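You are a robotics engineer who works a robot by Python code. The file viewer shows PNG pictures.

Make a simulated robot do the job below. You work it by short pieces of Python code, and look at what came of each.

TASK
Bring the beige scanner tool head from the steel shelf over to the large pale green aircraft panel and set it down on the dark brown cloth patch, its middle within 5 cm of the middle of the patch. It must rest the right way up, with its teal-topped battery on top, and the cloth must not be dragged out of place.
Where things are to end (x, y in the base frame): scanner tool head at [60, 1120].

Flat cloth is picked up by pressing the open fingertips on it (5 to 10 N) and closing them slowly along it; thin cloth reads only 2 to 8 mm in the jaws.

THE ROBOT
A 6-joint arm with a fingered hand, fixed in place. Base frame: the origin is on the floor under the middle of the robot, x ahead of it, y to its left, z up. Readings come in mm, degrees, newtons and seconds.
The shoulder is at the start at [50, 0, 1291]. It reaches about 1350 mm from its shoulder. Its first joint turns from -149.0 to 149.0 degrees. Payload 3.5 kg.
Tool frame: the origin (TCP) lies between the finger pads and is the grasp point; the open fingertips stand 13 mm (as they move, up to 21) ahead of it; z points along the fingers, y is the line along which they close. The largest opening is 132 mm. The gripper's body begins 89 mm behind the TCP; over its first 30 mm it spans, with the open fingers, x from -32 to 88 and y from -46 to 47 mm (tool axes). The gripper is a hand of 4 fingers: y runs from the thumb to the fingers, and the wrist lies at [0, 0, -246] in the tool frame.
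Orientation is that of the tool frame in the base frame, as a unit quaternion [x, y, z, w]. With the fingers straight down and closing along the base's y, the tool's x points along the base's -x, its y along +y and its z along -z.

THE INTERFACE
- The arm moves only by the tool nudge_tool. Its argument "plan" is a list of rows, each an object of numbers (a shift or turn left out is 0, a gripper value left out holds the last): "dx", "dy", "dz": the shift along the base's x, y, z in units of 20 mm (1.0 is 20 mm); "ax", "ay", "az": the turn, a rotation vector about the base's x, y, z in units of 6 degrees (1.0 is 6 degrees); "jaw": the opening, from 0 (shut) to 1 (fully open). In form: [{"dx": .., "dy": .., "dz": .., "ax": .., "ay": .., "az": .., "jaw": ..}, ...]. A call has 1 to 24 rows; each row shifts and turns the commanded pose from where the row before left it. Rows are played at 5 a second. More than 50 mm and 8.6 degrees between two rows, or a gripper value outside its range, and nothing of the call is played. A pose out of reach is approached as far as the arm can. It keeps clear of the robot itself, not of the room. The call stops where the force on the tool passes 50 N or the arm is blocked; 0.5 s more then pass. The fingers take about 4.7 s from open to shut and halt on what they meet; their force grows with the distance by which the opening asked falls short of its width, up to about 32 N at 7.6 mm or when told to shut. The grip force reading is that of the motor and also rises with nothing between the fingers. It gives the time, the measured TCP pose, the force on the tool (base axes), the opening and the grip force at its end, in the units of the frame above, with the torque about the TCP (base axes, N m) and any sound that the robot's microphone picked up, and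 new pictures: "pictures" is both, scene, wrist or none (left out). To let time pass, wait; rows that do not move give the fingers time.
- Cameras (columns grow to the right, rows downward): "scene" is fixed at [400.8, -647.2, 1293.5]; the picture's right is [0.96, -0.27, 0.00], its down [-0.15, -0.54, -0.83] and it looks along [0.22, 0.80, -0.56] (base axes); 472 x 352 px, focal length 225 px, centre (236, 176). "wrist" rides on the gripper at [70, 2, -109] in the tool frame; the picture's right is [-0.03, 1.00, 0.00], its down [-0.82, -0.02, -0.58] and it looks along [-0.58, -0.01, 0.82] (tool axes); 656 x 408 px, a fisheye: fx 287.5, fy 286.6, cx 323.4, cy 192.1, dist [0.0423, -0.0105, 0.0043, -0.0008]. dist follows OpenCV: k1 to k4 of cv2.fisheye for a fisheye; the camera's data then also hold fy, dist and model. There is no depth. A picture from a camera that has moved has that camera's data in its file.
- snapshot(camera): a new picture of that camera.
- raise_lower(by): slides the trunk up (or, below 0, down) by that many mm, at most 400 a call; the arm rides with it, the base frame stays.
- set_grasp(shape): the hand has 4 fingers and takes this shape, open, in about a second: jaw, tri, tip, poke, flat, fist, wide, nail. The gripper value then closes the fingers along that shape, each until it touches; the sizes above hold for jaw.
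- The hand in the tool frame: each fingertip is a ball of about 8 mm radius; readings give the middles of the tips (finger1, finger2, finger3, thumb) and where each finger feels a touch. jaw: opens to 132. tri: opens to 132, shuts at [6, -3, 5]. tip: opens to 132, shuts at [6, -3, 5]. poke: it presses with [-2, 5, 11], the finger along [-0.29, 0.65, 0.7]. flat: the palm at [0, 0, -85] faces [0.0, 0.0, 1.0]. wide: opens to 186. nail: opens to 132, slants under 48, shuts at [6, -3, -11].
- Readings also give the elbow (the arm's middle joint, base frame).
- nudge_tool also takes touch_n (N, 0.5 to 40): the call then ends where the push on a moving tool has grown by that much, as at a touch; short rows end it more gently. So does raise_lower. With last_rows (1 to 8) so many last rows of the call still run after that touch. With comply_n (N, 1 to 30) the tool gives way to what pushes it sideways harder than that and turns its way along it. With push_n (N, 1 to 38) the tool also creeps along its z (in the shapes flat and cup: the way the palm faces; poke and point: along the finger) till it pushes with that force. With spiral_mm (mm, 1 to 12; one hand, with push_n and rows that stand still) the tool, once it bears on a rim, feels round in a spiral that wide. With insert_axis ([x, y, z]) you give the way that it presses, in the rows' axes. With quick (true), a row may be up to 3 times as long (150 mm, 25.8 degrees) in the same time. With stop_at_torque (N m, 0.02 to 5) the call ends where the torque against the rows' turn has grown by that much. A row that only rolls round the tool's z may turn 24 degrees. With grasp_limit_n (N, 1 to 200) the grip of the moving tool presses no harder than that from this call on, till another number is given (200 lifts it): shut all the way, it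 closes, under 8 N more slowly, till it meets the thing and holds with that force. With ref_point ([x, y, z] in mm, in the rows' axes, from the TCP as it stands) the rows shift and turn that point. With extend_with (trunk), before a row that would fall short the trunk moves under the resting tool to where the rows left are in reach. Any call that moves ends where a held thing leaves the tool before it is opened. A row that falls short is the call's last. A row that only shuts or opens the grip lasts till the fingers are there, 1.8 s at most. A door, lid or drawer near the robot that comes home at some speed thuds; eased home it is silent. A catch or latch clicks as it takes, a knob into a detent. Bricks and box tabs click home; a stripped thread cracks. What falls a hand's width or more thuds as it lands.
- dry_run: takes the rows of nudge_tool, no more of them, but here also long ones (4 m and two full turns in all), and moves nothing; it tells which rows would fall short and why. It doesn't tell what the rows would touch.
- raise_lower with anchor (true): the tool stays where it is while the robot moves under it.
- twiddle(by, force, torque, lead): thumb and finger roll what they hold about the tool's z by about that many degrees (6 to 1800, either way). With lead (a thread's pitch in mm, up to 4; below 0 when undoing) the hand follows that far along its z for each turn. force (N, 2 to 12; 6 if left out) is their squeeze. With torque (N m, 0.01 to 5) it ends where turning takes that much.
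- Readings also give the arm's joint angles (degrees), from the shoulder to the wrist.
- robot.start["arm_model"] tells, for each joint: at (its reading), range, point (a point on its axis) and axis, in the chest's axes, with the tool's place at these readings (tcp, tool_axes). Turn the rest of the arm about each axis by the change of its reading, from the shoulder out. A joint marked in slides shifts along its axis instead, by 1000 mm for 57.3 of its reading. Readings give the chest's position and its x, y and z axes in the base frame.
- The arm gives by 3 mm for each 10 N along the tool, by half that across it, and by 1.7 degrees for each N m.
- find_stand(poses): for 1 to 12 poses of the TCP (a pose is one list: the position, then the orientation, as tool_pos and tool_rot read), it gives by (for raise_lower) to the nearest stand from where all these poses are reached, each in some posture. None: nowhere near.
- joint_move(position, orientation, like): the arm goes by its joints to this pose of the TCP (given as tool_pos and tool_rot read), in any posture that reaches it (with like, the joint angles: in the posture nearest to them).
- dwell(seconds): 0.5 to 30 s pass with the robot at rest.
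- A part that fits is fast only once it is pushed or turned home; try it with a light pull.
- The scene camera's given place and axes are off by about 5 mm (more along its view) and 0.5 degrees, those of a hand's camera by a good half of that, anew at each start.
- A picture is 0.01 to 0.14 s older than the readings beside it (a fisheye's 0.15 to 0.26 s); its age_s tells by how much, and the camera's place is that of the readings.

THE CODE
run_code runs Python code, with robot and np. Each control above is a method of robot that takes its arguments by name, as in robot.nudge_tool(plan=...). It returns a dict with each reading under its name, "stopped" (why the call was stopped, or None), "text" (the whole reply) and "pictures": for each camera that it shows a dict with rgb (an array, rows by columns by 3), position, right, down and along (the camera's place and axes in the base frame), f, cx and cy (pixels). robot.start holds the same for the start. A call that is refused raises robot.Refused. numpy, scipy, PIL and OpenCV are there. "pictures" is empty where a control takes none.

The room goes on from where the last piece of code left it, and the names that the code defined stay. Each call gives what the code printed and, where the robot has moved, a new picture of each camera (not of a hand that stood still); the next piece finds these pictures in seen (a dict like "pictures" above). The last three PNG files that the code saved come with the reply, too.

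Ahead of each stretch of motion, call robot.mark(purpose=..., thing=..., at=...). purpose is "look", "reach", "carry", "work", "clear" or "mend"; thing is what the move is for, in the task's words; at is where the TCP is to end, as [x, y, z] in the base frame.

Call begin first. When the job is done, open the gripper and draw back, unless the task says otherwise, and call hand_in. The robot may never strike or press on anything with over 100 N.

Request:
begin()

```text
The code runs in /workdir/runs/start0.
t: 0.0
tool_pos: [731.7, 299.5, 1044.6]
tool_rot: [0.0, 1.0, 0.001, 0.0]
contact_force: [-0.7, 0.5, 0.3]
wrist_torque: [-0.01, 0.04, 0.01]
grip_width: 131.8
gripper_force: 0.1
shape: jaw
fingertips: [[17.6, 73.5, 4.8], [-17.5, 74.2, 4.9], [-18.6, -73.9, 5.3], [18.7, -74.1, 4.9]]
joint angles: [-23.6, 0.0, 7.5, 7.7, 0.0, -90.0, -66.4]
elbow: [643.3, 257.2, 1291.8]
trunk travel left (down, up): [-956.0, 14.0]
chest position: [-0.3, 1.1, 1290.4]
chest axes: [[1.0, 0.0, 0.0], [0.0, 1.0, 0.0], [0.0, 0.0, 1.0]]
at 0 s; pictures: scene, wrist
```

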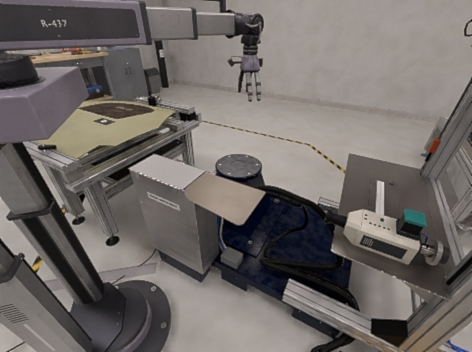

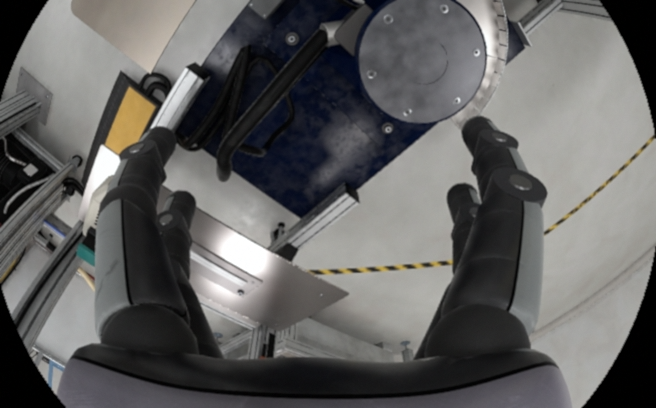

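```python
from PIL import Image
import cv2
s=robot.start
print(s.keys())
print(s['arm_model'])
for k,p in s['pictures'].items():
    print(k,{a:b for a,b in p.items() if a!='rgb'})
sc=s['pictures']['scene']
im=Image.fromarray(sc['rgb'])
im.resize((472*3,352*3),Image.LANCZOS).save('scene.png')
im.crop((310,140,472,320)).resize((162*7,180*7),Image.LANCZOS).save('scanner.png')
im.crop((20,70,220,200)).resize((200*6,130*6),Image.LANCZOS).save('panel.png')
```

```text
dict_keys(['stopped', 'text', 't', 'tool_pos', 'tool_rot', 'contact_force', 'wrist_torque', 'grip_width', 'gripper_force', 'shape', 'fingertips', 'joint angles', 'elbow', 'trunk travel left (down, up)', 'chest position', 'chest axes', 'pictures', 'arm_model'])
{'at': [-23.64, 0.0, 7.48, 7.72, -0.01, -90.0, -66.36], 'range': [[-147.0, 147.0], [0.0, 0.0], [0.0, 18.0], [0.0, 18.0], [-164.0, 164.0], [-115.0, 115.0], [-172.0, 172.0]], 'point': [[50.0, 0.0, -110.0], [50.0, 0.0, 0.0], [499.5, 196.7, 0.0], [641.2, 258.7, 0.0], [641.2, 258.7, 0.0], [732.8, 298.8, 0.0], [732.8, 298.8, -65.0]], 'axis': [[0.0, 0.0, -1.0], [0.0, 0.0, 0.0], [0.9161, 0.401, 0.0], [0.9161, 0.401, 0.0], [0.9161, 0.401, 0.0], [0.4009, -0.9161, 0.0001], [0.0, -0.0001, -1.0]], 'slides': [False, False, True, True, False, False, False], 'tcp': [732.8, 298.8, -246.3], 'tool_axes': [[-1.0, 0.0001, 0.0], [0.0001, 1.0, -0.0001], [0.0, -0.0001, -1.0]]}
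scene {'position': array([ 400.8, -647.2, 1293.5]), 'right': array([ 0.963 , -0.2696,  0.    ]), 'down': array([-0.1516, -0.5417, -0.8268]), 'along': array([ 0.2229,  0.7962, -0.5625]), 'f': 224.9, 'cx': 236.0, 'cy': 176.0, 'age_s': 0.113}
wrist {'position': array([ 662.7,  300.1, 1153.5]), 'right': array([ 2.630e-02,  9.997e-01, -2.000e-04]), 'down': array([ 0.817 , -0.0214,  0.5763]), 'along': array([ 0.5761, -0.0154, -0.8172]), 'f': 287.5, 'cx': 323.4, 'cy': 192.1, 'fy': 286.6, 'dist': array([ 0.0423, -0.0105,  0.0043, -0.0008]), 'model': 'fisheye', 'age_s': 0.234}
at 0 s; pictures: scene.png, scanner.png, panel.png
```

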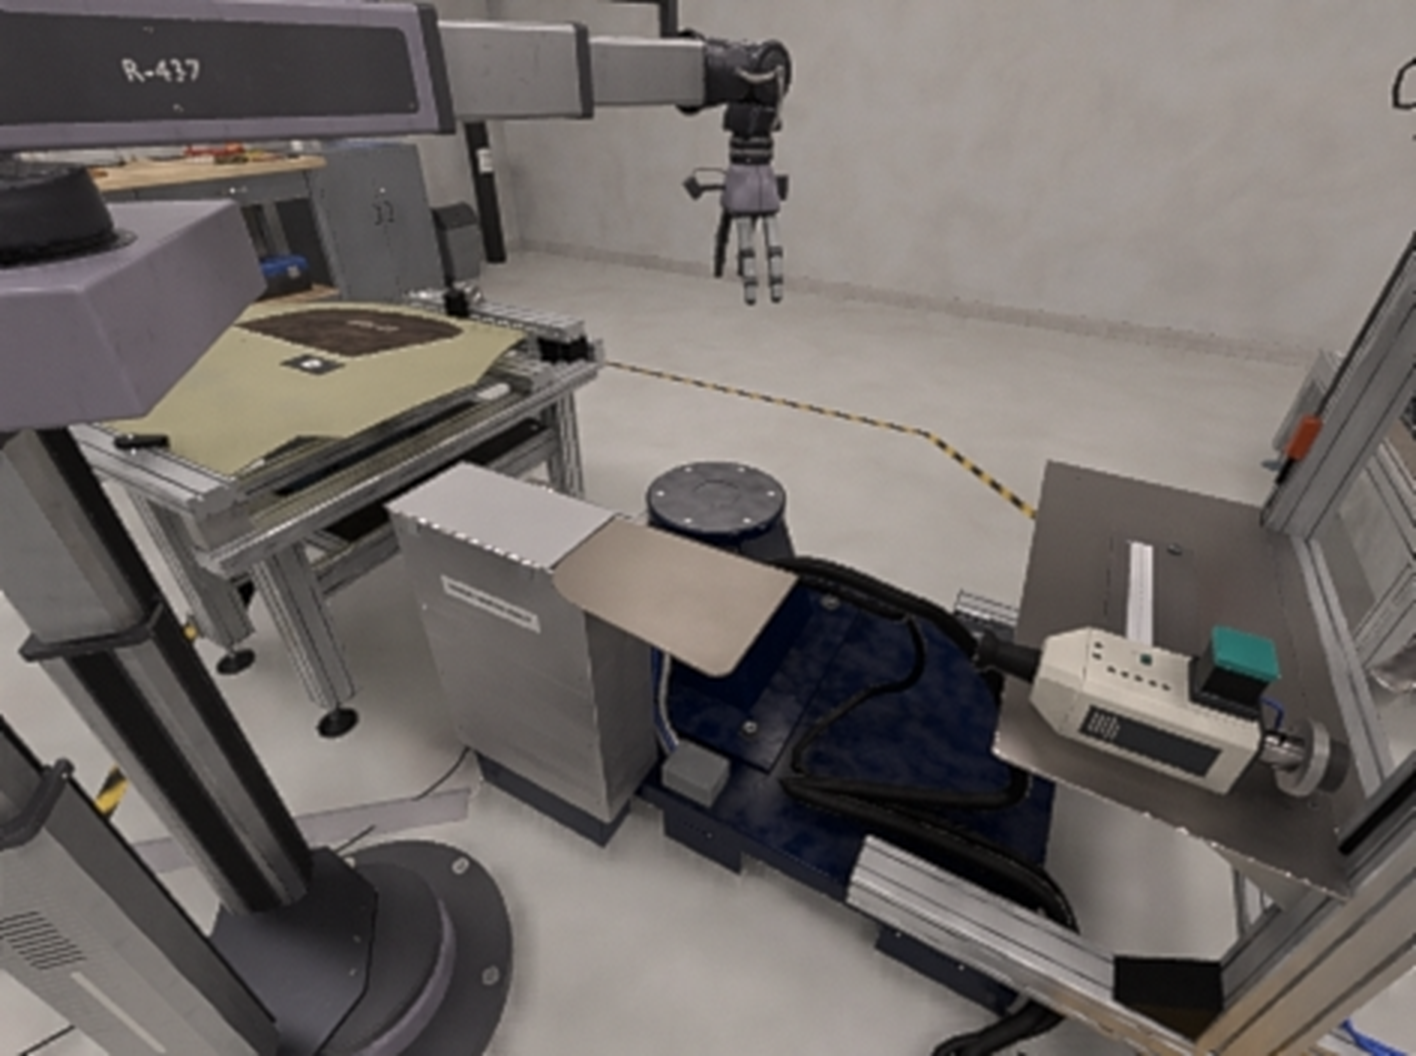

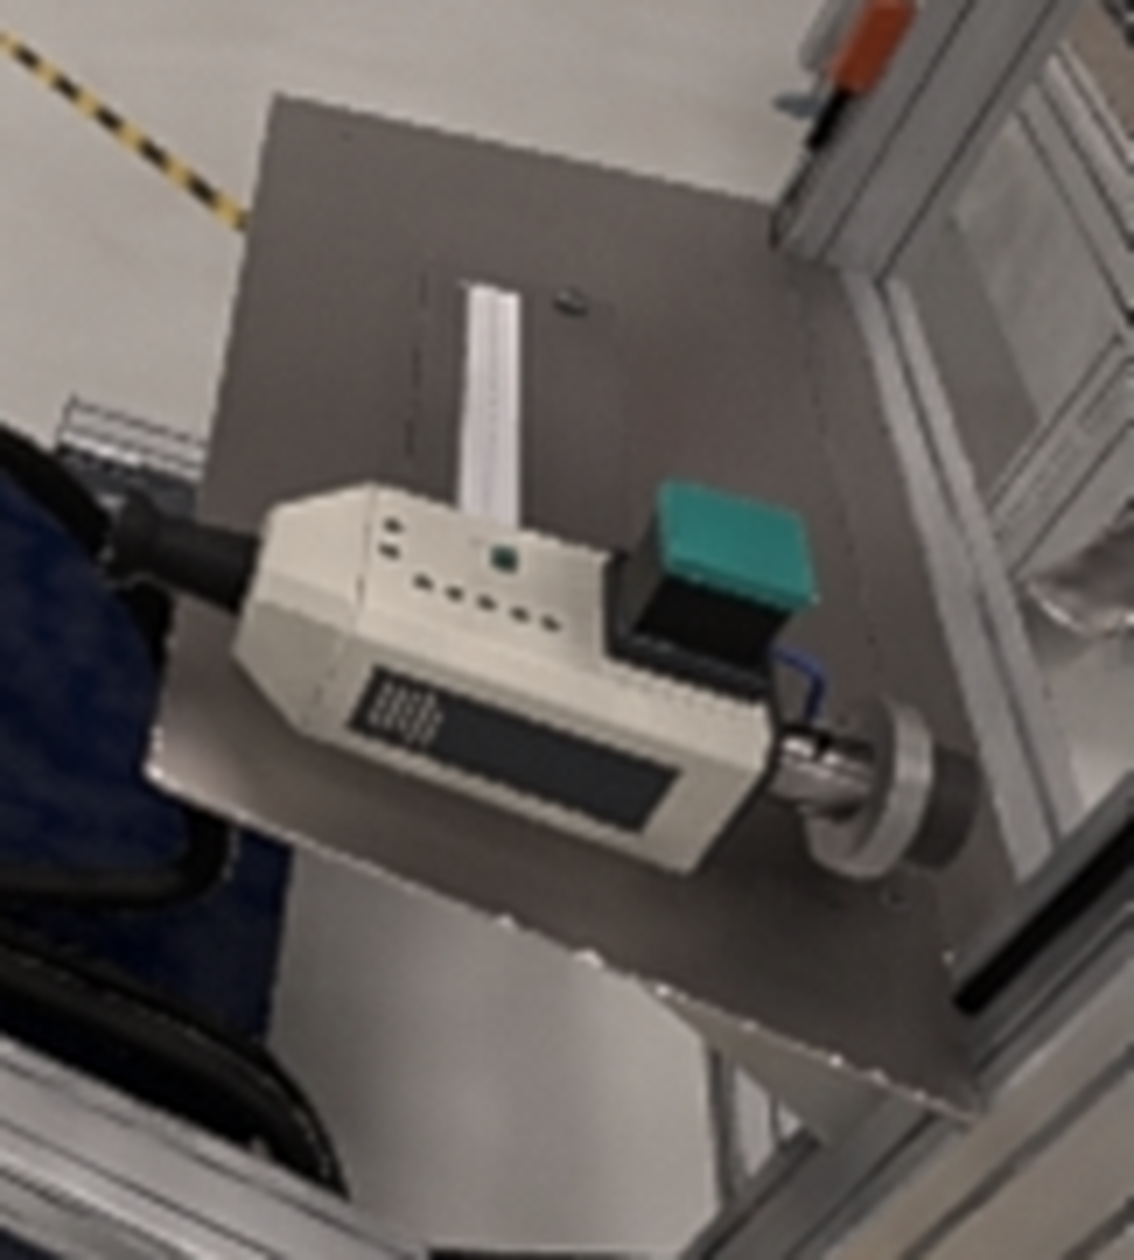

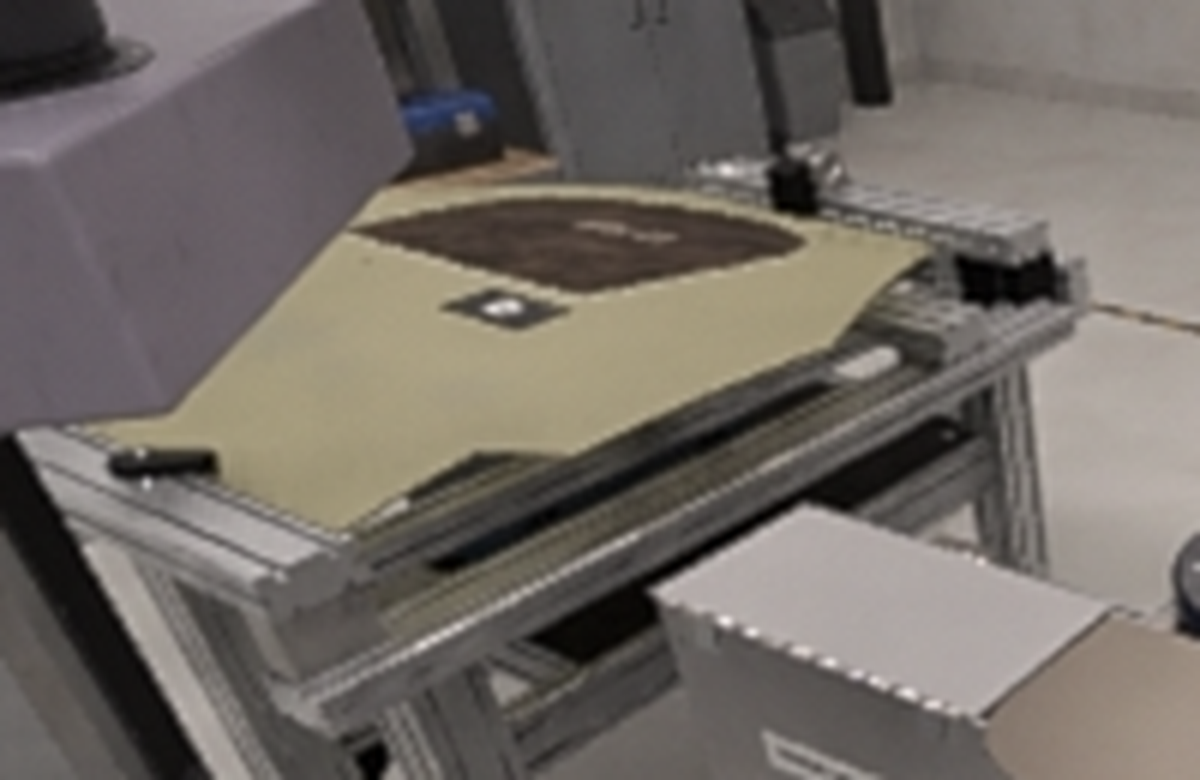

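```python
from scipy.spatial.transform import Rotation as R
def ray(p,u,v):
    if p.get('model')=='fisheye':
        K=np.array([[p['f'],0,p['cx']],[0,p['fy'],p['cy']],[0,0,1.]])
        xd=(u-p['cx'])/p['f']; yd=(v-p['cy'])/p['fy']
        td=np.hypot(xd,yd); k=p['dist']; t=td
        for _ in range(30):
            t=td/(1+k[0]*t**2+k[1]*t**4+k[2]*t**6+k[3]*t**8)
        c=np.array([np.sin(t)*xd/max(td,1e-9),np.sin(t)*yd/max(td,1e-9),np.cos(t)])
    else:
        c=np.array([(u-p['cx'])/p['f'],(v-p['cy'])/p['f'],1.])
    d=c[0]*p['right']+c[1]*p['down']+c[2]*p['along']
    return np.array(p['position'],float),d/np.linalg.norm(d)
def proj(p,X):
    X=np.atleast_2d(X)-p['position']
    x=X@p['right'];y=X@p['down'];z=X@p['along']
    if p.get('model')=='fisheye':
        r=np.hypot(x,y);t=np.arctan2(r,z);k=p['dist']
        td=t*(1+k[0]*t**2+k[1]*t**4+k[2]*t**6+k[3]*t**8)
        return np.c_[p['cx']+p['f']*td*x/np.maximum(r,1e-9),p['cy']+p['fy']*td*y/np.maximum(r,1e-9)]
    return np.c_[p['cx']+p['f']*x/z,p['cy']+p['f']*y/z]
def tri(*obs):
    A=np.zeros((3,3));b=np.zeros(3);rs=[]
    for p,u,v in obs:
        o,d=ray(p,u,v);M=np.eye(3)-np.outer(d,d);A+=M;b+=M@o;rs.append((o,M))
    X=np.linalg.solve(A,b)
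    return X.round(1),[round(float(np.linalg.norm(M@(X-o))),1) for o,M in rs]
def onz(p,u,v,z):
    o,d=ray(p,u,v);return (o+d*(z-o[2])/d[2]).round(1)
def crop(p,box,k,name):
    im=Image.fromarray(p['rgb']).crop(box); im.resize((im.width*k,im.height*k),Image.LANCZOS).save(name)
w0=s['pictures']['wrist']
# average several snapshots for less noise
sc_=[robot.snapshot(camera='scene')['pictures']['scene'] for _ in range(4)]
w_=[robot.snapshot(camera='wrist')['pictures']['wrist'] for _ in range(4)]
sc0=dict(sc); sc0['rgb']=np.mean([p['rgb'] for p in sc_],0).astype(np.uint8)
w0=dict(w0); w0['rgb']=np.mean([p['rgb'] for p in w_],0).astype(np.uint8)
crop(w0,(0,100,370,390),4,'w0.png')
crop(w0,(0,0,656,408),2,'w0f.png')
print(tri((sc0,349.4,153.5),(w0,349,293.5)))
print(tri((sc0,239,165),(w0,423,62)))
```

```text
(array([1425.2,  360.6,  621.6]), [6.0, 6.0])
(array([750.2, 505.4, 558.3]), [7.0, 7.0])
at 0 s; pictures: w0.png, w0f.png
```

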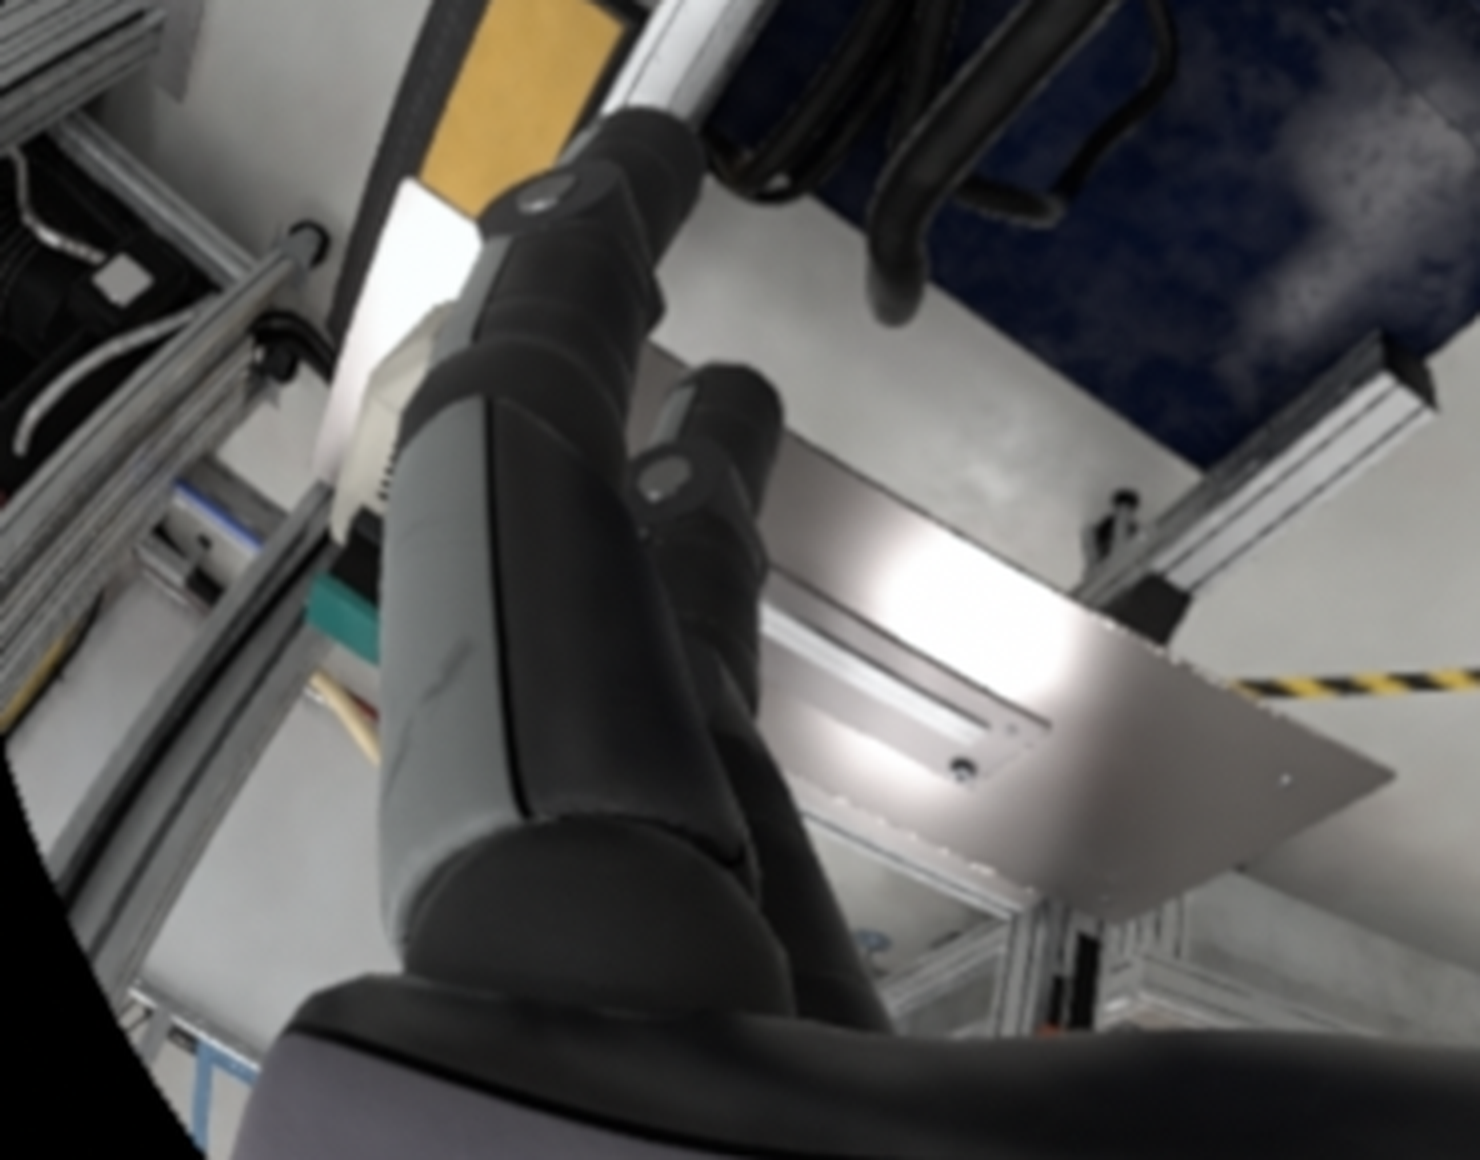

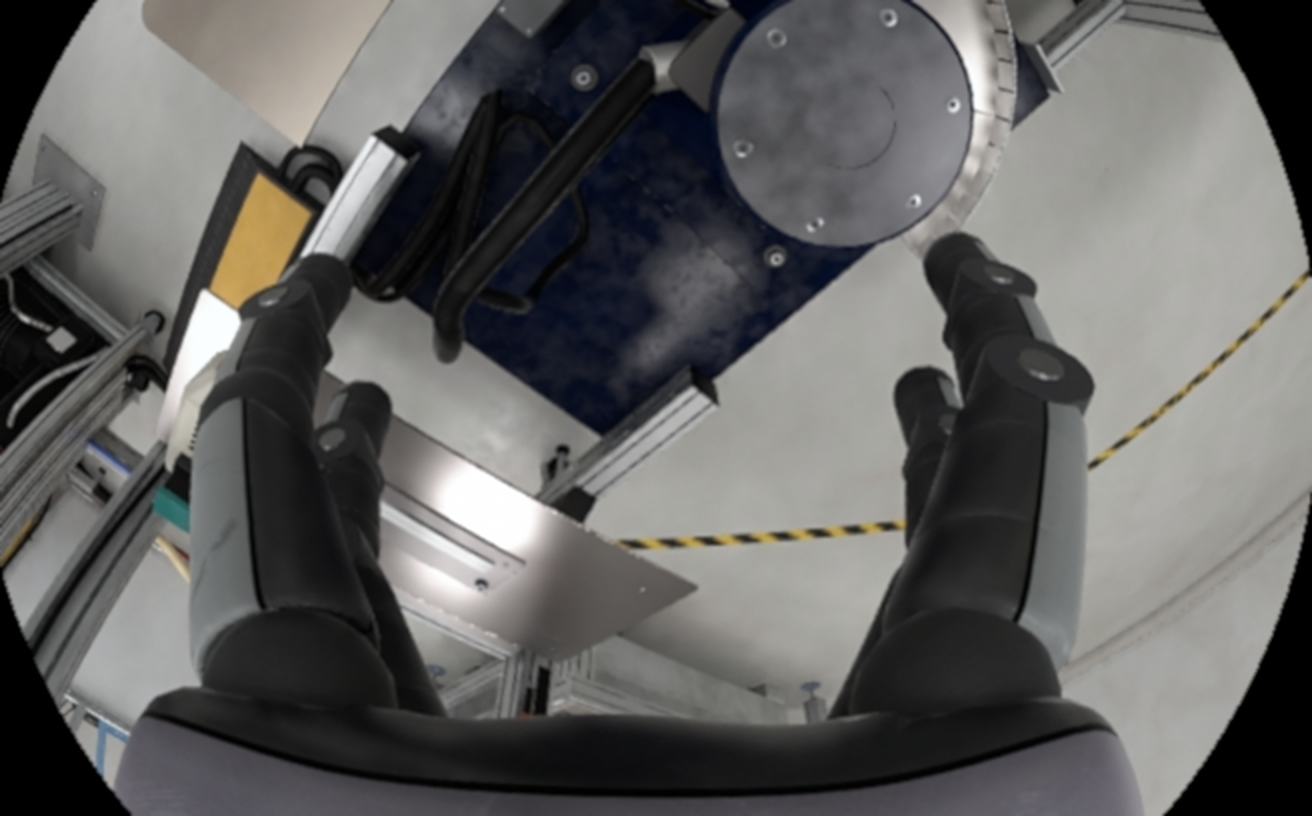

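```python
S=lambda x,y:(sc0,310+x/7,140+y/7)
W=lambda x,y:(w0,x/4,100+y/4)
print('far corner',tri(S(276,94),W(1396,774)))
print('near corner',tri(S(144,772),W(408,178)))
print('bolt',tri(S(570,302),W(963,769)))
print('teal near-left',tri(S(668,562),W(312,592)))
print('teal near-right',tri(S(812,598),W(306,622)))
for z in (620,630):
  print(z)
  for n,q in dict(far=(276,94),near=(144,772),nearR=(985,1118),farR=(775,205),bl=(310,735),br=(690,875),post1=(780,250),post1b=(880,280),post2=(960,1005)).items():
    print(n,onz(*S(*q),z))
for z in (700,720,740):
  print(z)
  for n,q in dict(tl=(378,485),tl2=(365,590),tr=(765,705),tf=(610,550)).items():
    print(n,onz(*S(*q),z))
for z in (700,750,800,850): print(z,proj(sc0,[60,1120,z]))
```

```text
far corner (array([1425.1,  360.6,  621.9]), [5.8, 5.8])
near corner (array([ 873.6, -241.1,  621.9]), [7.0, 7.0])
bolt (array([1400. ,   20.4,  635.7]), [6.6, 6.6])
teal near-left (array([1057.2, -303.6,  789. ]), [10.8, 10.8])
teal near-right (array([1093.4, -339.1,  788.3]), [7.0, 7.0])
620
far [1417.4  356.5  620. ]
near [ 866.5 -241.   620. ]
nearR [1101.8 -487.8  620. ]
farR [1676.1   92.8  620. ]
bl [ 964.3 -244.3  620. ]
br [1083.5 -363.4  620. ]
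post1 [1620.9   42.1  620. ]
post1b [1655.6   -8.8  620. ]
post2 [1142.2 -447.5  620. ]
630
far [1402.3  341.6  630. ]
near [ 859.6 -247.1  630. ]
nearR [1091.4 -490.1  630. ]
farR [1657.1   81.8  630. ]
bl [ 955.9 -250.3  630. ]
br [1073.4 -367.6  630. ]
post1 [1602.7   31.8  630. ]
post1b [1636.9  -18.2  630. ]
post2 [1131.1 -450.5  630. ]
700
tl [1049.5 -159.7  700. ]
tl2 [ 986.7 -223.2  700. ]
tr [1115.7 -335.3  700. ]
tf [1130.7 -234.1  700. ]
720
tl [1027.6 -176.1  720. ]
tl2 [ 966.9 -237.5  720. ]
tr [1091.6 -345.8  720. ]
tf [1106.1 -248.   720. ]
740
tl [1005.8 -192.5  740. ]
tl2 [ 947.2 -251.8  740. ]
tr [1067.5 -356.3  740. ]
tf [1081.5 -261.9  740. ]
700 [[127.30992067 119.95193717]]
750 [[125.4423069  113.30865519]]
800 [[123.50938887 106.43307966]]
850 [[121.50768041  99.31280997]]
at 0 s; pictures: none, as the robot has not moved
```

```python
print('tray',tri((sc0,798/3,578/3),(w0,303/2,145/2)))
def quat(yaw): return (R.from_euler('z',yaw,degrees=True)*R.from_quat([0,1,0,0])).as_quat()
print(robot.dry_run(plan=[dict(dx=(1000-732)/20,dy=(-250-300)/20,az=-45/6),dict(dz=-2),dict(dz=-2),dict(dz=-2),dict(dz=-4),dict(dz=-8)])['text'])
print(robot.find_stand(poses=[[1030,-280,690,*quat(-45)]])['text'])
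print(robot.find_stand(poses=[[1030,-280,690,*quat(-45)],[1030,-280,900,*quat(-45)],[60,1120,850,*quat(60)]])['text'])
```

```text
tray (array([718.9,  18.2, 717.4]), [3.6, 3.6])
would fall short: row 2, 3, 4, 5, 6 (row 2: the arm can't take that pose from this posture; short by 38.0 mm and 0.0 degrees; no clear posture reaches the last pose from here; with extend_with the robot looks for a place from which the rows are in reach)
fingertips at the last pose, as now bent (base frame): [[1040.0, -186.0, 680.0], [1066.0, -212.0, 680.0], [961.0, -316.0, 680.0], [936.0, -291.0, 680.0]]
by: None
by: None
at 0 s; pictures: scene, wrist
```

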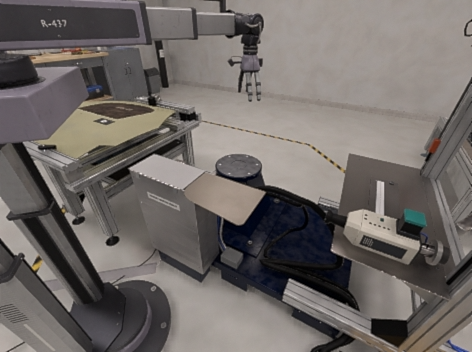

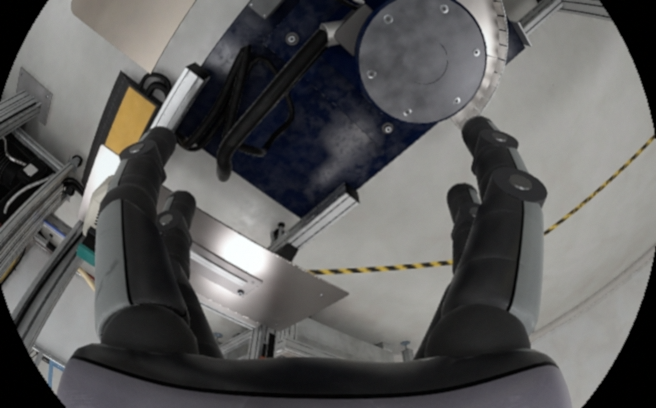

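```python
for z in (1044.6,1000,994.6,944.6,900,844.6,744.6,694.6):
    print(z,robot.find_stand(poses=[[1030,-280,z,*quat(-45)]])['text'])
for d in (0.1,0.25,0.5,1):
    print(d,robot.dry_run(plan=[dict(dz=-d)])['text'])
print(robot.dry_run(plan=[dict(dx=(1030-732)/20,dy=(-280-300)/20,az=-45/6)])['text'])
for yaw in (0,45,60,90,135):
    print(yaw,robot.dry_run(plan=[dict(dx=(60-732)/20,dy=(1120-300)/20,az=yaw/6)])['text'])
```

```text
1044.6 by: 0.0
1000 by: None
994.6 by: None
944.6 by: -100.0
900 by: None
844.6 by: -200.0
744.6 by: -300.0
694.6 by: None
0.1 every row is in reach
fingertips at the last pose, as now bent (base frame): [[715.0, 373.0, 1038.0], [751.0, 373.0, 1038.0], [751.0, 225.0, 1038.0], [715.0, 225.0, 1038.0]]
0.25 would fall short: row 1 (row 1: the arm can't take that pose from this posture; short by 5.0 mm and 0.0 degrees; no clear posture reaches the last pose from here; with extend_with the robot looks for a place from which the rows are in reach)
fingertips at the last pose, as now bent (base frame): [[715.0, 373.0, 1035.0], [751.0, 373.0, 1035.0], [751.0, 225.0, 1035.0], [715.0, 225.0, 1035.0]]
0.5 would fall short: row 1 (row 1: the arm can't take that pose from this posture; short by 10.0 mm and 0.0 degrees; no clear posture reaches the last pose from here; with extend_with the robot looks for a place from which the rows are in reach)
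fingertips at the last pose, as now bent (base frame): [[715.0, 373.0, 1030.0], [751.0, 373.0, 1030.0], [751.0, 225.0, 1030.0], [715.0, 225.0, 1030.0]]
1 would fall short: row 1 (row 1: the arm can't take that pose from this posture; short by 20.0 mm and 0.0 degrees; no clear posture reaches the last pose from here; with extend_with the robot looks for a place from which the rows are in reach)
fingertips at the last pose, as now bent (base frame): [[715.0, 373.0, 1020.0], [751.0, 373.0, 1020.0], [751.0, 225.0, 1020.0], [715.0, 225.0, 1020.0]]
every row is in reach
fingertips at the last pose, as now bent (base frame): [[1070.0, -216.0, 1040.0], [1096.0, -242.0, 1040.0], [991.0, -346.0, 1040.0], [966.0, -321.0, 1040.0]]
0 would fall short: row 1 (row 1: the arm can't take that pose from this posture; short by 313.0 mm and 0.0 degrees; no clear posture reaches the last pose from here; with extend_with the robot looks for a place from which the rows are in reach)
fingertips at the last pose, as now bent (base frame): [[43.0, 1193.0, 1040.0], [79.0, 1193.0, 1040.0], [79.0, 1045.0, 1040.0], [43.0, 1045.0, 1040.0]]
45 would fall short: row 1 (row 1: the arm can't take that pose from this posture; short by 313.0 mm and 13.0 degrees; no clear posture reaches the last pose from here; with extend_with the robot looks for a place from which the rows are in reach)
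fingertips at the last pose, as now bent (base frame): [[-4.0, 1158.0, 1040.0], [21.0, 1184.0, 1040.0], [126.0, 1079.0, 1040.0], [100.0, 1054.0, 1040.0]]
60 would fall short: row 1 (row 1: the arm can't take that pose from this posture; short by 313.0 mm and 17.0 degrees; no clear posture reaches the last pose from here; with extend_with the robot looks for a place from which the rows are in reach)
fingertips at the last pose, as now bent (base frame): [[-12.0, 1140.0, 1040.0], [6.0, 1171.0, 1040.0], [134.0, 1097.0, 1040.0], [116.0, 1066.0, 1040.0]]
90 would fall short: row 1 (row 1: the arm can't take that pose from this posture; short by 313.0 mm and 27.0 degrees; no clear posture reaches the last pose from here; with extend_with the robot looks for a place from which the rows are in reach)
fingertips at the last pose, as now bent (base frame): [[-13.0, 1101.0, 1040.0], [-13.0, 1137.0, 1040.0], [135.0, 1137.0, 1040.0], [135.0, 1101.0, 1040.0]]
135 would fall short: row 1 (row 1: the arm can't take that pose from this posture; short by 313.0 mm and 40.0 degrees; no clear posture reaches the last pose from here; with extend_with the robot looks for a place from which the rows are in reach)
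fingertips at the last pose, as now bent (base frame): [[21.0, 1054.0, 1040.0], [-4.0, 1079.0, 1040.0], [100.0, 1184.0, 1040.0], [126.0, 1158.0, 1040.0]]
at 0 s; pictures: scene, wrist
```

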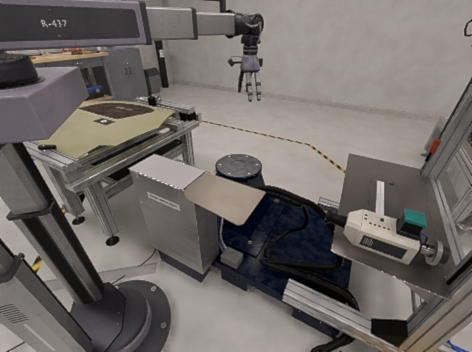

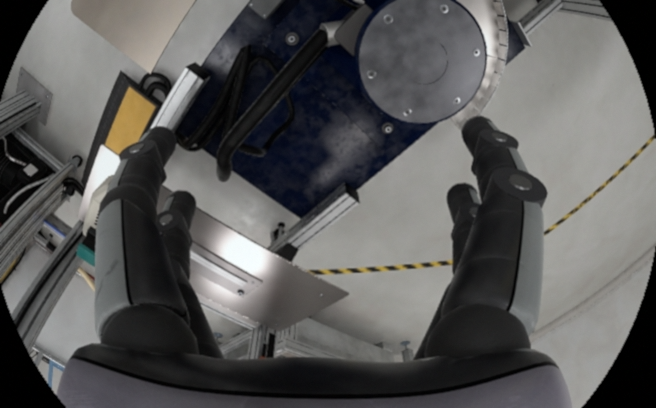

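```python
def arc(p0,p1,yaw0,yaw1,n,ease=False):
    c=np.array([50.,0]);a=np.array(p0[:2])-c;b=np.array(p1[:2])-c
    t=np.linspace(0,1,n+1)
    if ease:
        w=np.ones(n); m=min(3,n//2)
        for i in range(m): w[i]=w[-1-i]=(i+1)/(m+1)
        t=np.r_[0,np.cumsum(w)]/w.sum()
    th=np.arctan2(a[1],a[0])*(1-t)+np.arctan2(b[1],b[0])*t
    r=np.linalg.norm(a)*(1-t)+np.linalg.norm(b)*t
    P=c+np.c_[r*np.cos(th),r*np.sin(th)];Y=yaw0*(1-t)+yaw1*t
    return [dict(dx=float(d[0]/20),dy=float(d[1]/20),az=float(y/6)) for d,y in zip(np.diff(P,axis=0),np.diff(Y))]
for yaw in (0,60,90):
    print(yaw,robot.dry_run(plan=arc([731.7,299.5],[60,1120],0,yaw,24))['text'])
    print(robot.find_stand(poses=[[60,1120,1044.6,*quat(yaw)]])['text'])
    print(robot.find_stand(poses=[[60,1120,844.6,*quat(yaw)]])['text'])
```

```text
0 would fall short: row 16, 24 (row 16: the arm can't take that pose from this posture; short by 25.0 mm and 0.0 degrees; no clear posture reaches the last pose from here; with extend_with the robot looks for a place from which the rows are in reach)
fingertips at the last pose, as now bent (base frame): [[43.0, 1193.0, 1040.0], [79.0, 1193.0, 1040.0], [79.0, 1045.0, 1040.0], [43.0, 1045.0, 1040.0]]
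by: None
by: None
60 would fall short: row 16, 24 (row 16: the arm can't take that pose from this posture; short by 25.0 mm and 1.0 degrees; no clear posture reaches the last pose from here; with extend_with the robot looks for a place from which the rows are in reach)
fingertips at the last pose, as now bent (base frame): [[-12.0, 1141.0, 1040.0], [6.0, 1172.0, 1040.0], [134.0, 1098.0, 1040.0], [116.0, 1067.0, 1040.0]]
by: None
by: None
90 would fall short: row 16, 24 (row 16: the arm can't take that pose from this posture; short by 25.0 mm and 2.0 degrees; no clear posture reaches the last pose from here; with extend_with the robot looks for a place from which the rows are in reach)
fingertips at the last pose, as now bent (base frame): [[-13.0, 1101.0, 1040.0], [-13.0, 1137.0, 1040.0], [135.0, 1137.0, 1040.0], [135.0, 1101.0, 1040.0]]
by: None
by: None
at 0 s; pictures: scene, wrist
```

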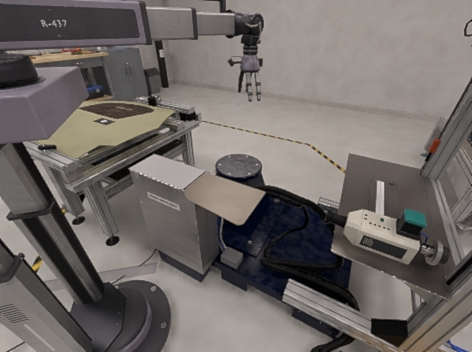

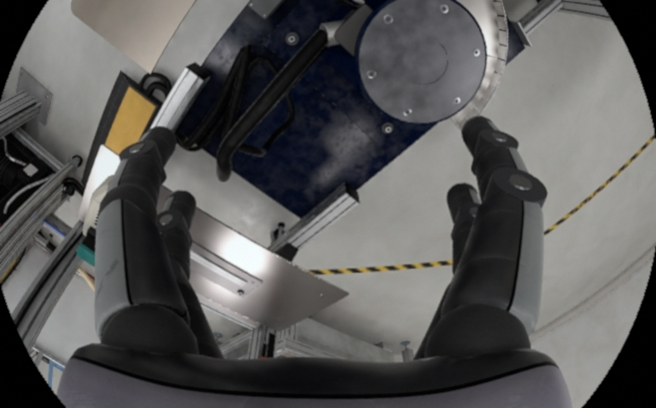

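```python
for r in (600,750,900,1000,1050,1080,1100,1120,1150):
    out=[]
    for a in (-16,30,60,65,70,75,80,89.5):
        t=np.radians(a)
        out.append(robot.find_stand(poses=[[50+r*np.cos(t),r*np.sin(t),1044.6,*quat(a)]])['text'])
    print(r,out)
```

```text
600 ['by: 0.0', 'by: 0.0', 'by: 0.0', 'by: 0.0', 'by: 0.0', 'by: 0.0', 'by: 0.0', 'by: 0.0']
750 ['by: 0.0', 'by: 0.0', 'by: 0.0', 'by: 0.0', 'by: 0.0', 'by: 0.0', 'by: 0.0', 'by: 0.0']
900 ['by: 0.0', 'by: 0.0', 'by: 0.0', 'by: 0.0', 'by: 0.0', 'by: 0.0', 'by: 0.0', 'by: 0.0']
1000 ['by: 0.0', 'by: 0.0', 'by: 0.0', 'by: 0.0', 'by: 0.0', 'by: 0.0', 'by: 0.0', 'by: 0.0']
1050 ['by: None', 'by: None', 'by: None', 'by: None', 'by: None', 'by: None', 'by: None', 'by: None']
1080 ['by: None', 'by: None', 'by: None', 'by: None', 'by: None', 'by: None', 'by: None', 'by: None']
1100 ['by: None', 'by: None', 'by: None', 'by: None', 'by: None', 'by: None', 'by: None', 'by: None']
1120 ['by: None', 'by: None', 'by: None', 'by: None', 'by: None', 'by: None', 'by: None', 'by: None']
1150 ['by: None', 'by: None', 'by: None', 'by: None', 'by: None', 'by: None', 'by: None', 'by: None']
at 0 s; pictures: scene, wrist
```

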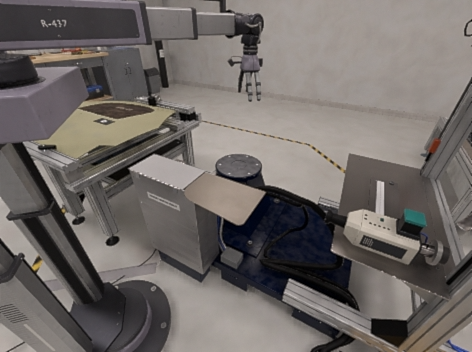

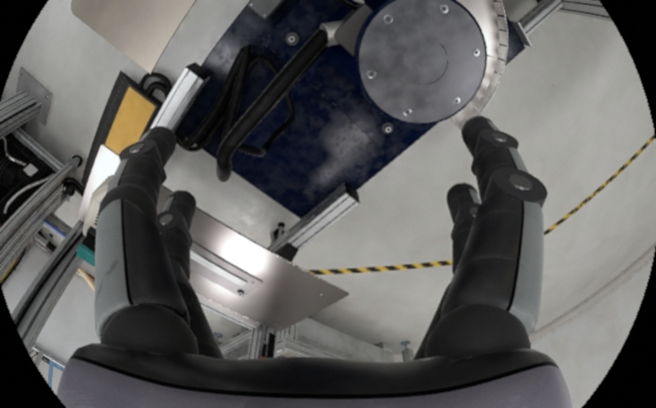

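```python
p0=np.array([731.7,299.5]);c=np.array([50.,0]);u=(p0-c)/np.linalg.norm(p0-c);r0=np.linalg.norm(p0-c)
plan=[dict(dx=u[0]*(980-r0)/20,dy=u[1]*(980-r0)/20)]+[dict(dx=u[0]*.5,dy=u[1]*.5)]*16
print(robot.dry_run(plan=plan)['text'])
for r in (900,1000,1030,1060,1090):
    print(r,robot.dry_run(plan=arc(p0,[60,r],0,60,24))['text'].split('\n')[0])
def ori(yaw,lean,az):
    # lean fingers outward along azimuth az
    a=np.radians(az); ax=np.array([np.sin(a),-np.cos(a),0])
    return R.from_rotvec(ax*np.radians(lean))*R.from_quat(quat(yaw))
for lean in (5,10,15,20,25,30):
    z=1044.6+246.3*(1-np.cos(np.radians(lean)))
    print(lean,ori(60,lean,89.5).apply([0,0,1]).round(2),[ (r,robot.find_stand(poses=[[60,r,z,*ori(60,lean,89.5).as_quat()]])['text']) for r in (1060,1080,1100,1120,1140)])
```

```text
would fall short: row 15, 16, 17 (row 15: joint 2, 3 at its end (1 is at the shoulder); short by 8.0 mm and 0.0 degrees; no clear posture reaches the last pose from here; with extend_with the robot looks for a place from which the rows are in reach)
fingertips at the last pose, as now bent (base frame): [[1077.0, 532.0, 1040.0], [1113.0, 532.0, 1040.0], [1113.0, 384.0, 1040.0], [1077.0, 384.0, 1040.0]]
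900 would fall short: row 16 (row 16: the arm can't take that pose from this posture; short by 10.0 mm and 1.0 degrees; another posture of the arm reaches the last pose; with extend_with the robot looks for a place from which the rows are in reach)
1000 would fall short: row 16 (row 16: the arm can't take that pose from this posture; short by 11.0 mm and 1.0 degrees; another posture of the arm reaches the last pose; with extend_with the robot looks for a place from which the rows are in reach)
1030 would fall short: row 16 (row 16: the arm can't take that pose from this posture; short by 12.0 mm and 1.0 degrees; another posture of the arm reaches the last pose; with extend_with the robot looks for a place from which the rows are in reach)
1060 would fall short: row 16 (row 16: the arm can't take that pose from this posture; short by 23.0 mm and 1.0 degrees; another posture of the arm reaches the last pose; with extend_with the robot looks for a place from which the rows are in reach)
1090 would fall short: row 16 (row 16: the arm can't take that pose from this posture; short by 24.0 mm and 1.0 degrees; another posture of the arm reaches the last pose; with extend_with the robot looks for a place from which the rows are in reach)
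5 [ 0.    0.09 -1.  ] [(1060, 'by: None'), (1080, 'by: None'), (1100, 'by: None'), (1120, 'by: None'), (1140, 'by: None')]
10 [ 0.    0.17 -0.98] [(1060, 'by: 0.0'), (1080, 'by: None'), (1100, 'by: None'), (1120, 'by: None'), (1140, 'by: None')]
15 [ 0.    0.26 -0.97] [(1060, 'by: 0.0'), (1080, 'by: 0.0'), (1100, 'by: None'), (1120, 'by: None'), (1140, 'by: None')]
20 [ 0.    0.34 -0.94] [(1060, 'by: 0.0'), (1080, 'by: 0.0'), (1100, 'by: 0.0'), (1120, 'by: None'), (1140, 'by: None')]
25 [ 0.    0.42 -0.91] [(1060, 'by: 0.0'), (1080, 'by: 0.0'), (1100, 'by: 0.0'), (1120, 'by: 0.0'), (1140, 'by: None')]
30 [ 0.    0.5  -0.87] [(1060, 'by: 0.0'), (1080, 'by: 0.0'), (1100, 'by: 0.0'), (1120, 'by: 0.0'), (1140, 'by: 0.0')]
at 0 s; pictures: scene, wrist
```

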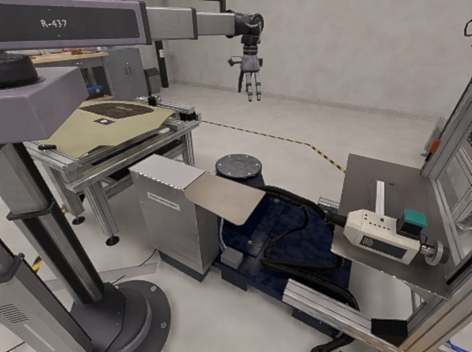

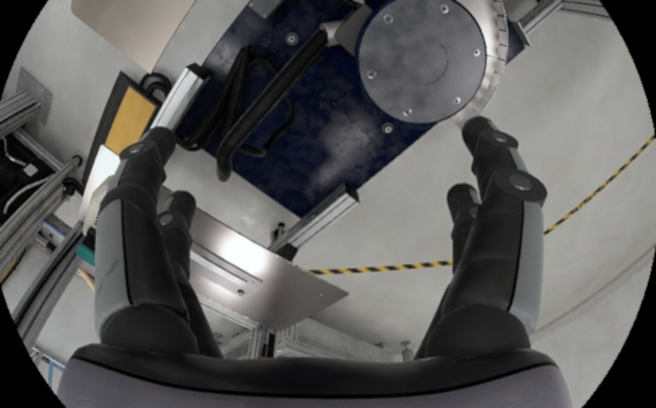

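```python
for n in (6,12,18,20,22,23):
    print(n,robot.dry_run(plan=arc(p0,[60,1090],0,60,n))['text'].split('\n')[0])
def pol(r,a): return [50+r*np.cos(np.radians(a)),r*np.sin(np.radians(a))]
print(robot.dry_run(plan=arc(p0,pol(1000,58),0,30,4)+arc(pol(1000,58),pol(1000,78),30,50,20))['text'].split('\n')[0])
```

```text
6 would fall short: row 4, 6 (row 4: the arm can't take that pose from this posture; short by 23.0 mm and 1.0 degrees; another posture of the arm reaches the last pose; with extend_with the robot looks for a place from which the rows are in reach)
12 would fall short: row 8 (row 8: the arm can't take that pose from this posture; short by 24.0 mm and 1.0 degrees; another posture of the arm reaches the last pose; with extend_with the robot looks for a place from which the rows are in reach)
18 every row is in reach
20 every row is in reach
22 every row is in reach
23 every row is in reach
every row is in reach
at 0 s; pictures: scene, wrist
```

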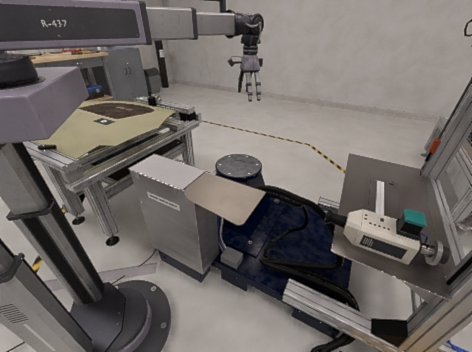

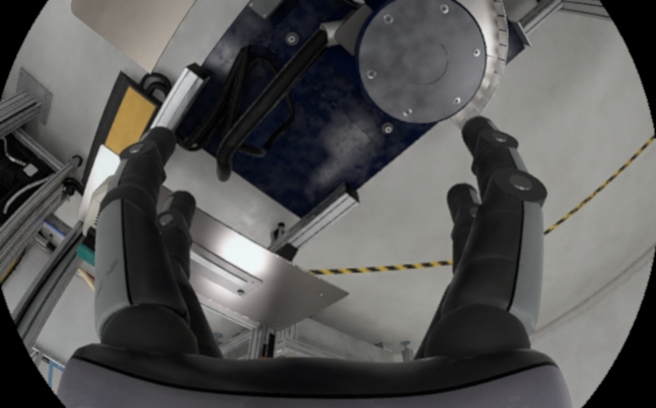

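```python
def brief(r):
    for k in ('stopped','t','tool_pos','tool_rot','contact_force','wrist_torque','grip_width','gripper_force','joint angles','trunk travel left (down, up)'): print(k,r.get(k))
robot.mark(purpose='reach',thing='scanner tool head',at=[945,-190,915])
r=robot.raise_lower(by=-130); brief(r)
plan=arc(r['tool_pos'],[945,-190],0,-45,15)
print(max(np.hypot(q['dx'],q['dy'])*20 for q in plan))
d=robot.dry_run(plan=plan)['text'];print(d)
if d.startswith('every') and not r['stopped']:
    r=robot.nudge_tool(plan=plan); print(r['text'])
```

```text
stopped None
t 2.0
tool_pos [732.2, 297.6, 914.2]
tool_rot [0.0, 1.0, 0.001, 0.0]
contact_force [0.5, 0.3, 0.3]
wrist_torque [0.02, -0.02, -0.02]
grip_width 131.8
gripper_force 0.0
joint angles [-23.6, 0.0, 7.5, 7.7, 0.0, -90.0, -66.4]
trunk travel left (down, up) [-826.0, 144.0]
39.29465740641743
every row is in reach
fingertips at the last pose, as now bent (base frame): [[985.0, -124.0, 910.0], [1010.0, -149.0, 910.0], [906.0, -254.0, 910.0], [880.0, -228.0, 910.0]]
t: 5.5
tool_pos: [945.2, -189.1, 915.3]
tool_rot: [0.381, 0.924, 0.0, -0.001]
contact_force: [0.2, 1.4, -0.6]
wrist_torque: [-0.01, 0.01, 0.0]
grip_width: 131.8
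gripper_force: 0.0
shape: jaw
fingertips: [[17.6, 73.5, 4.8], [-17.5, 74.2, 4.9], [-18.6, -73.9, 5.3], [18.7, -74.1, 4.9]]
joint angles: [11.9, 0.0, 12.4, 12.6, -0.1, -90.1, -57.1]
elbow: [847.0, -164.4, 1158.3]
joints allow a turn about the tool's z of: [230.0, -110.0]
trunk travel left (down, up): [-826.0, 144.0]
chest position: [0.2, 0.2, 1161.2]
chest axes: [[1.0, 0.0, 0.0001], [0.0, 1.0, -0.0002], [-0.0001, 0.0002, 1.0]]
at 5 s; pictures: scene, wrist
```

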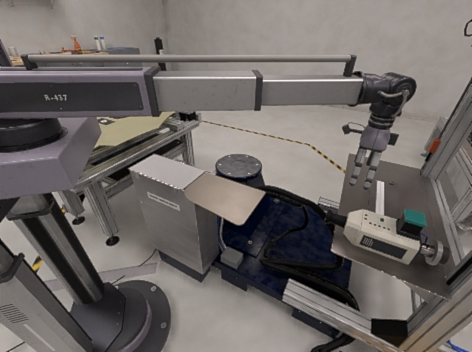

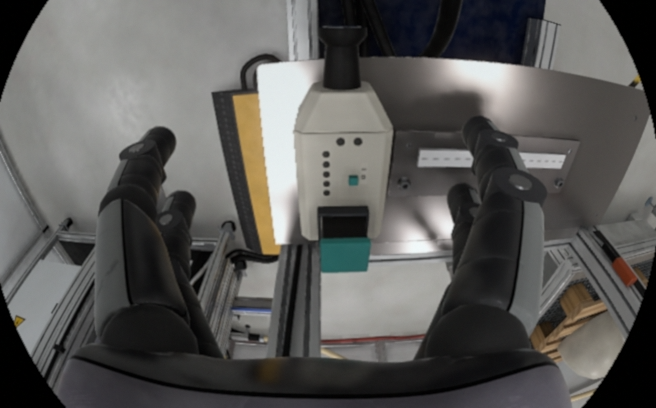

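```python
def avg(cam,n=5):
    L=[robot.snapshot(camera=cam)['pictures'][cam] for _ in range(n)]
    p=dict(L[-1]);p['rgb']=np.mean([q['rgb'] for q in L],0).astype(np.uint8);return p
w1=avg('wrist');sc1=avg('scene');r1=r
crop(w1,(270,10,430,290),5,'w1.png')
crop(sc1,(320,190,460,280),10,'s1.png')
crop(sc1,(330,110,410,200),10,'s1h.png')
Rt=R.from_quat(r['tool_rot']);tips=Rt.apply(r['fingertips'])+r['tool_pos']
print((proj(sc1,tips)-[330,110])*10); print(proj(w1,tips))
```

```text
[[303.67636172 497.82644252]
 [419.3549878  523.20658155]
 [396.72575588 757.44200634]
 [254.84251995 719.17865849]]
[[480.18135513 141.72417246]
 [464.78635534 200.34863113]
 [192.21401261 206.43170242]
 [171.70764308 145.70577843]]
at 5 s; pictures: w1.png, s1.png, s1h.png
```

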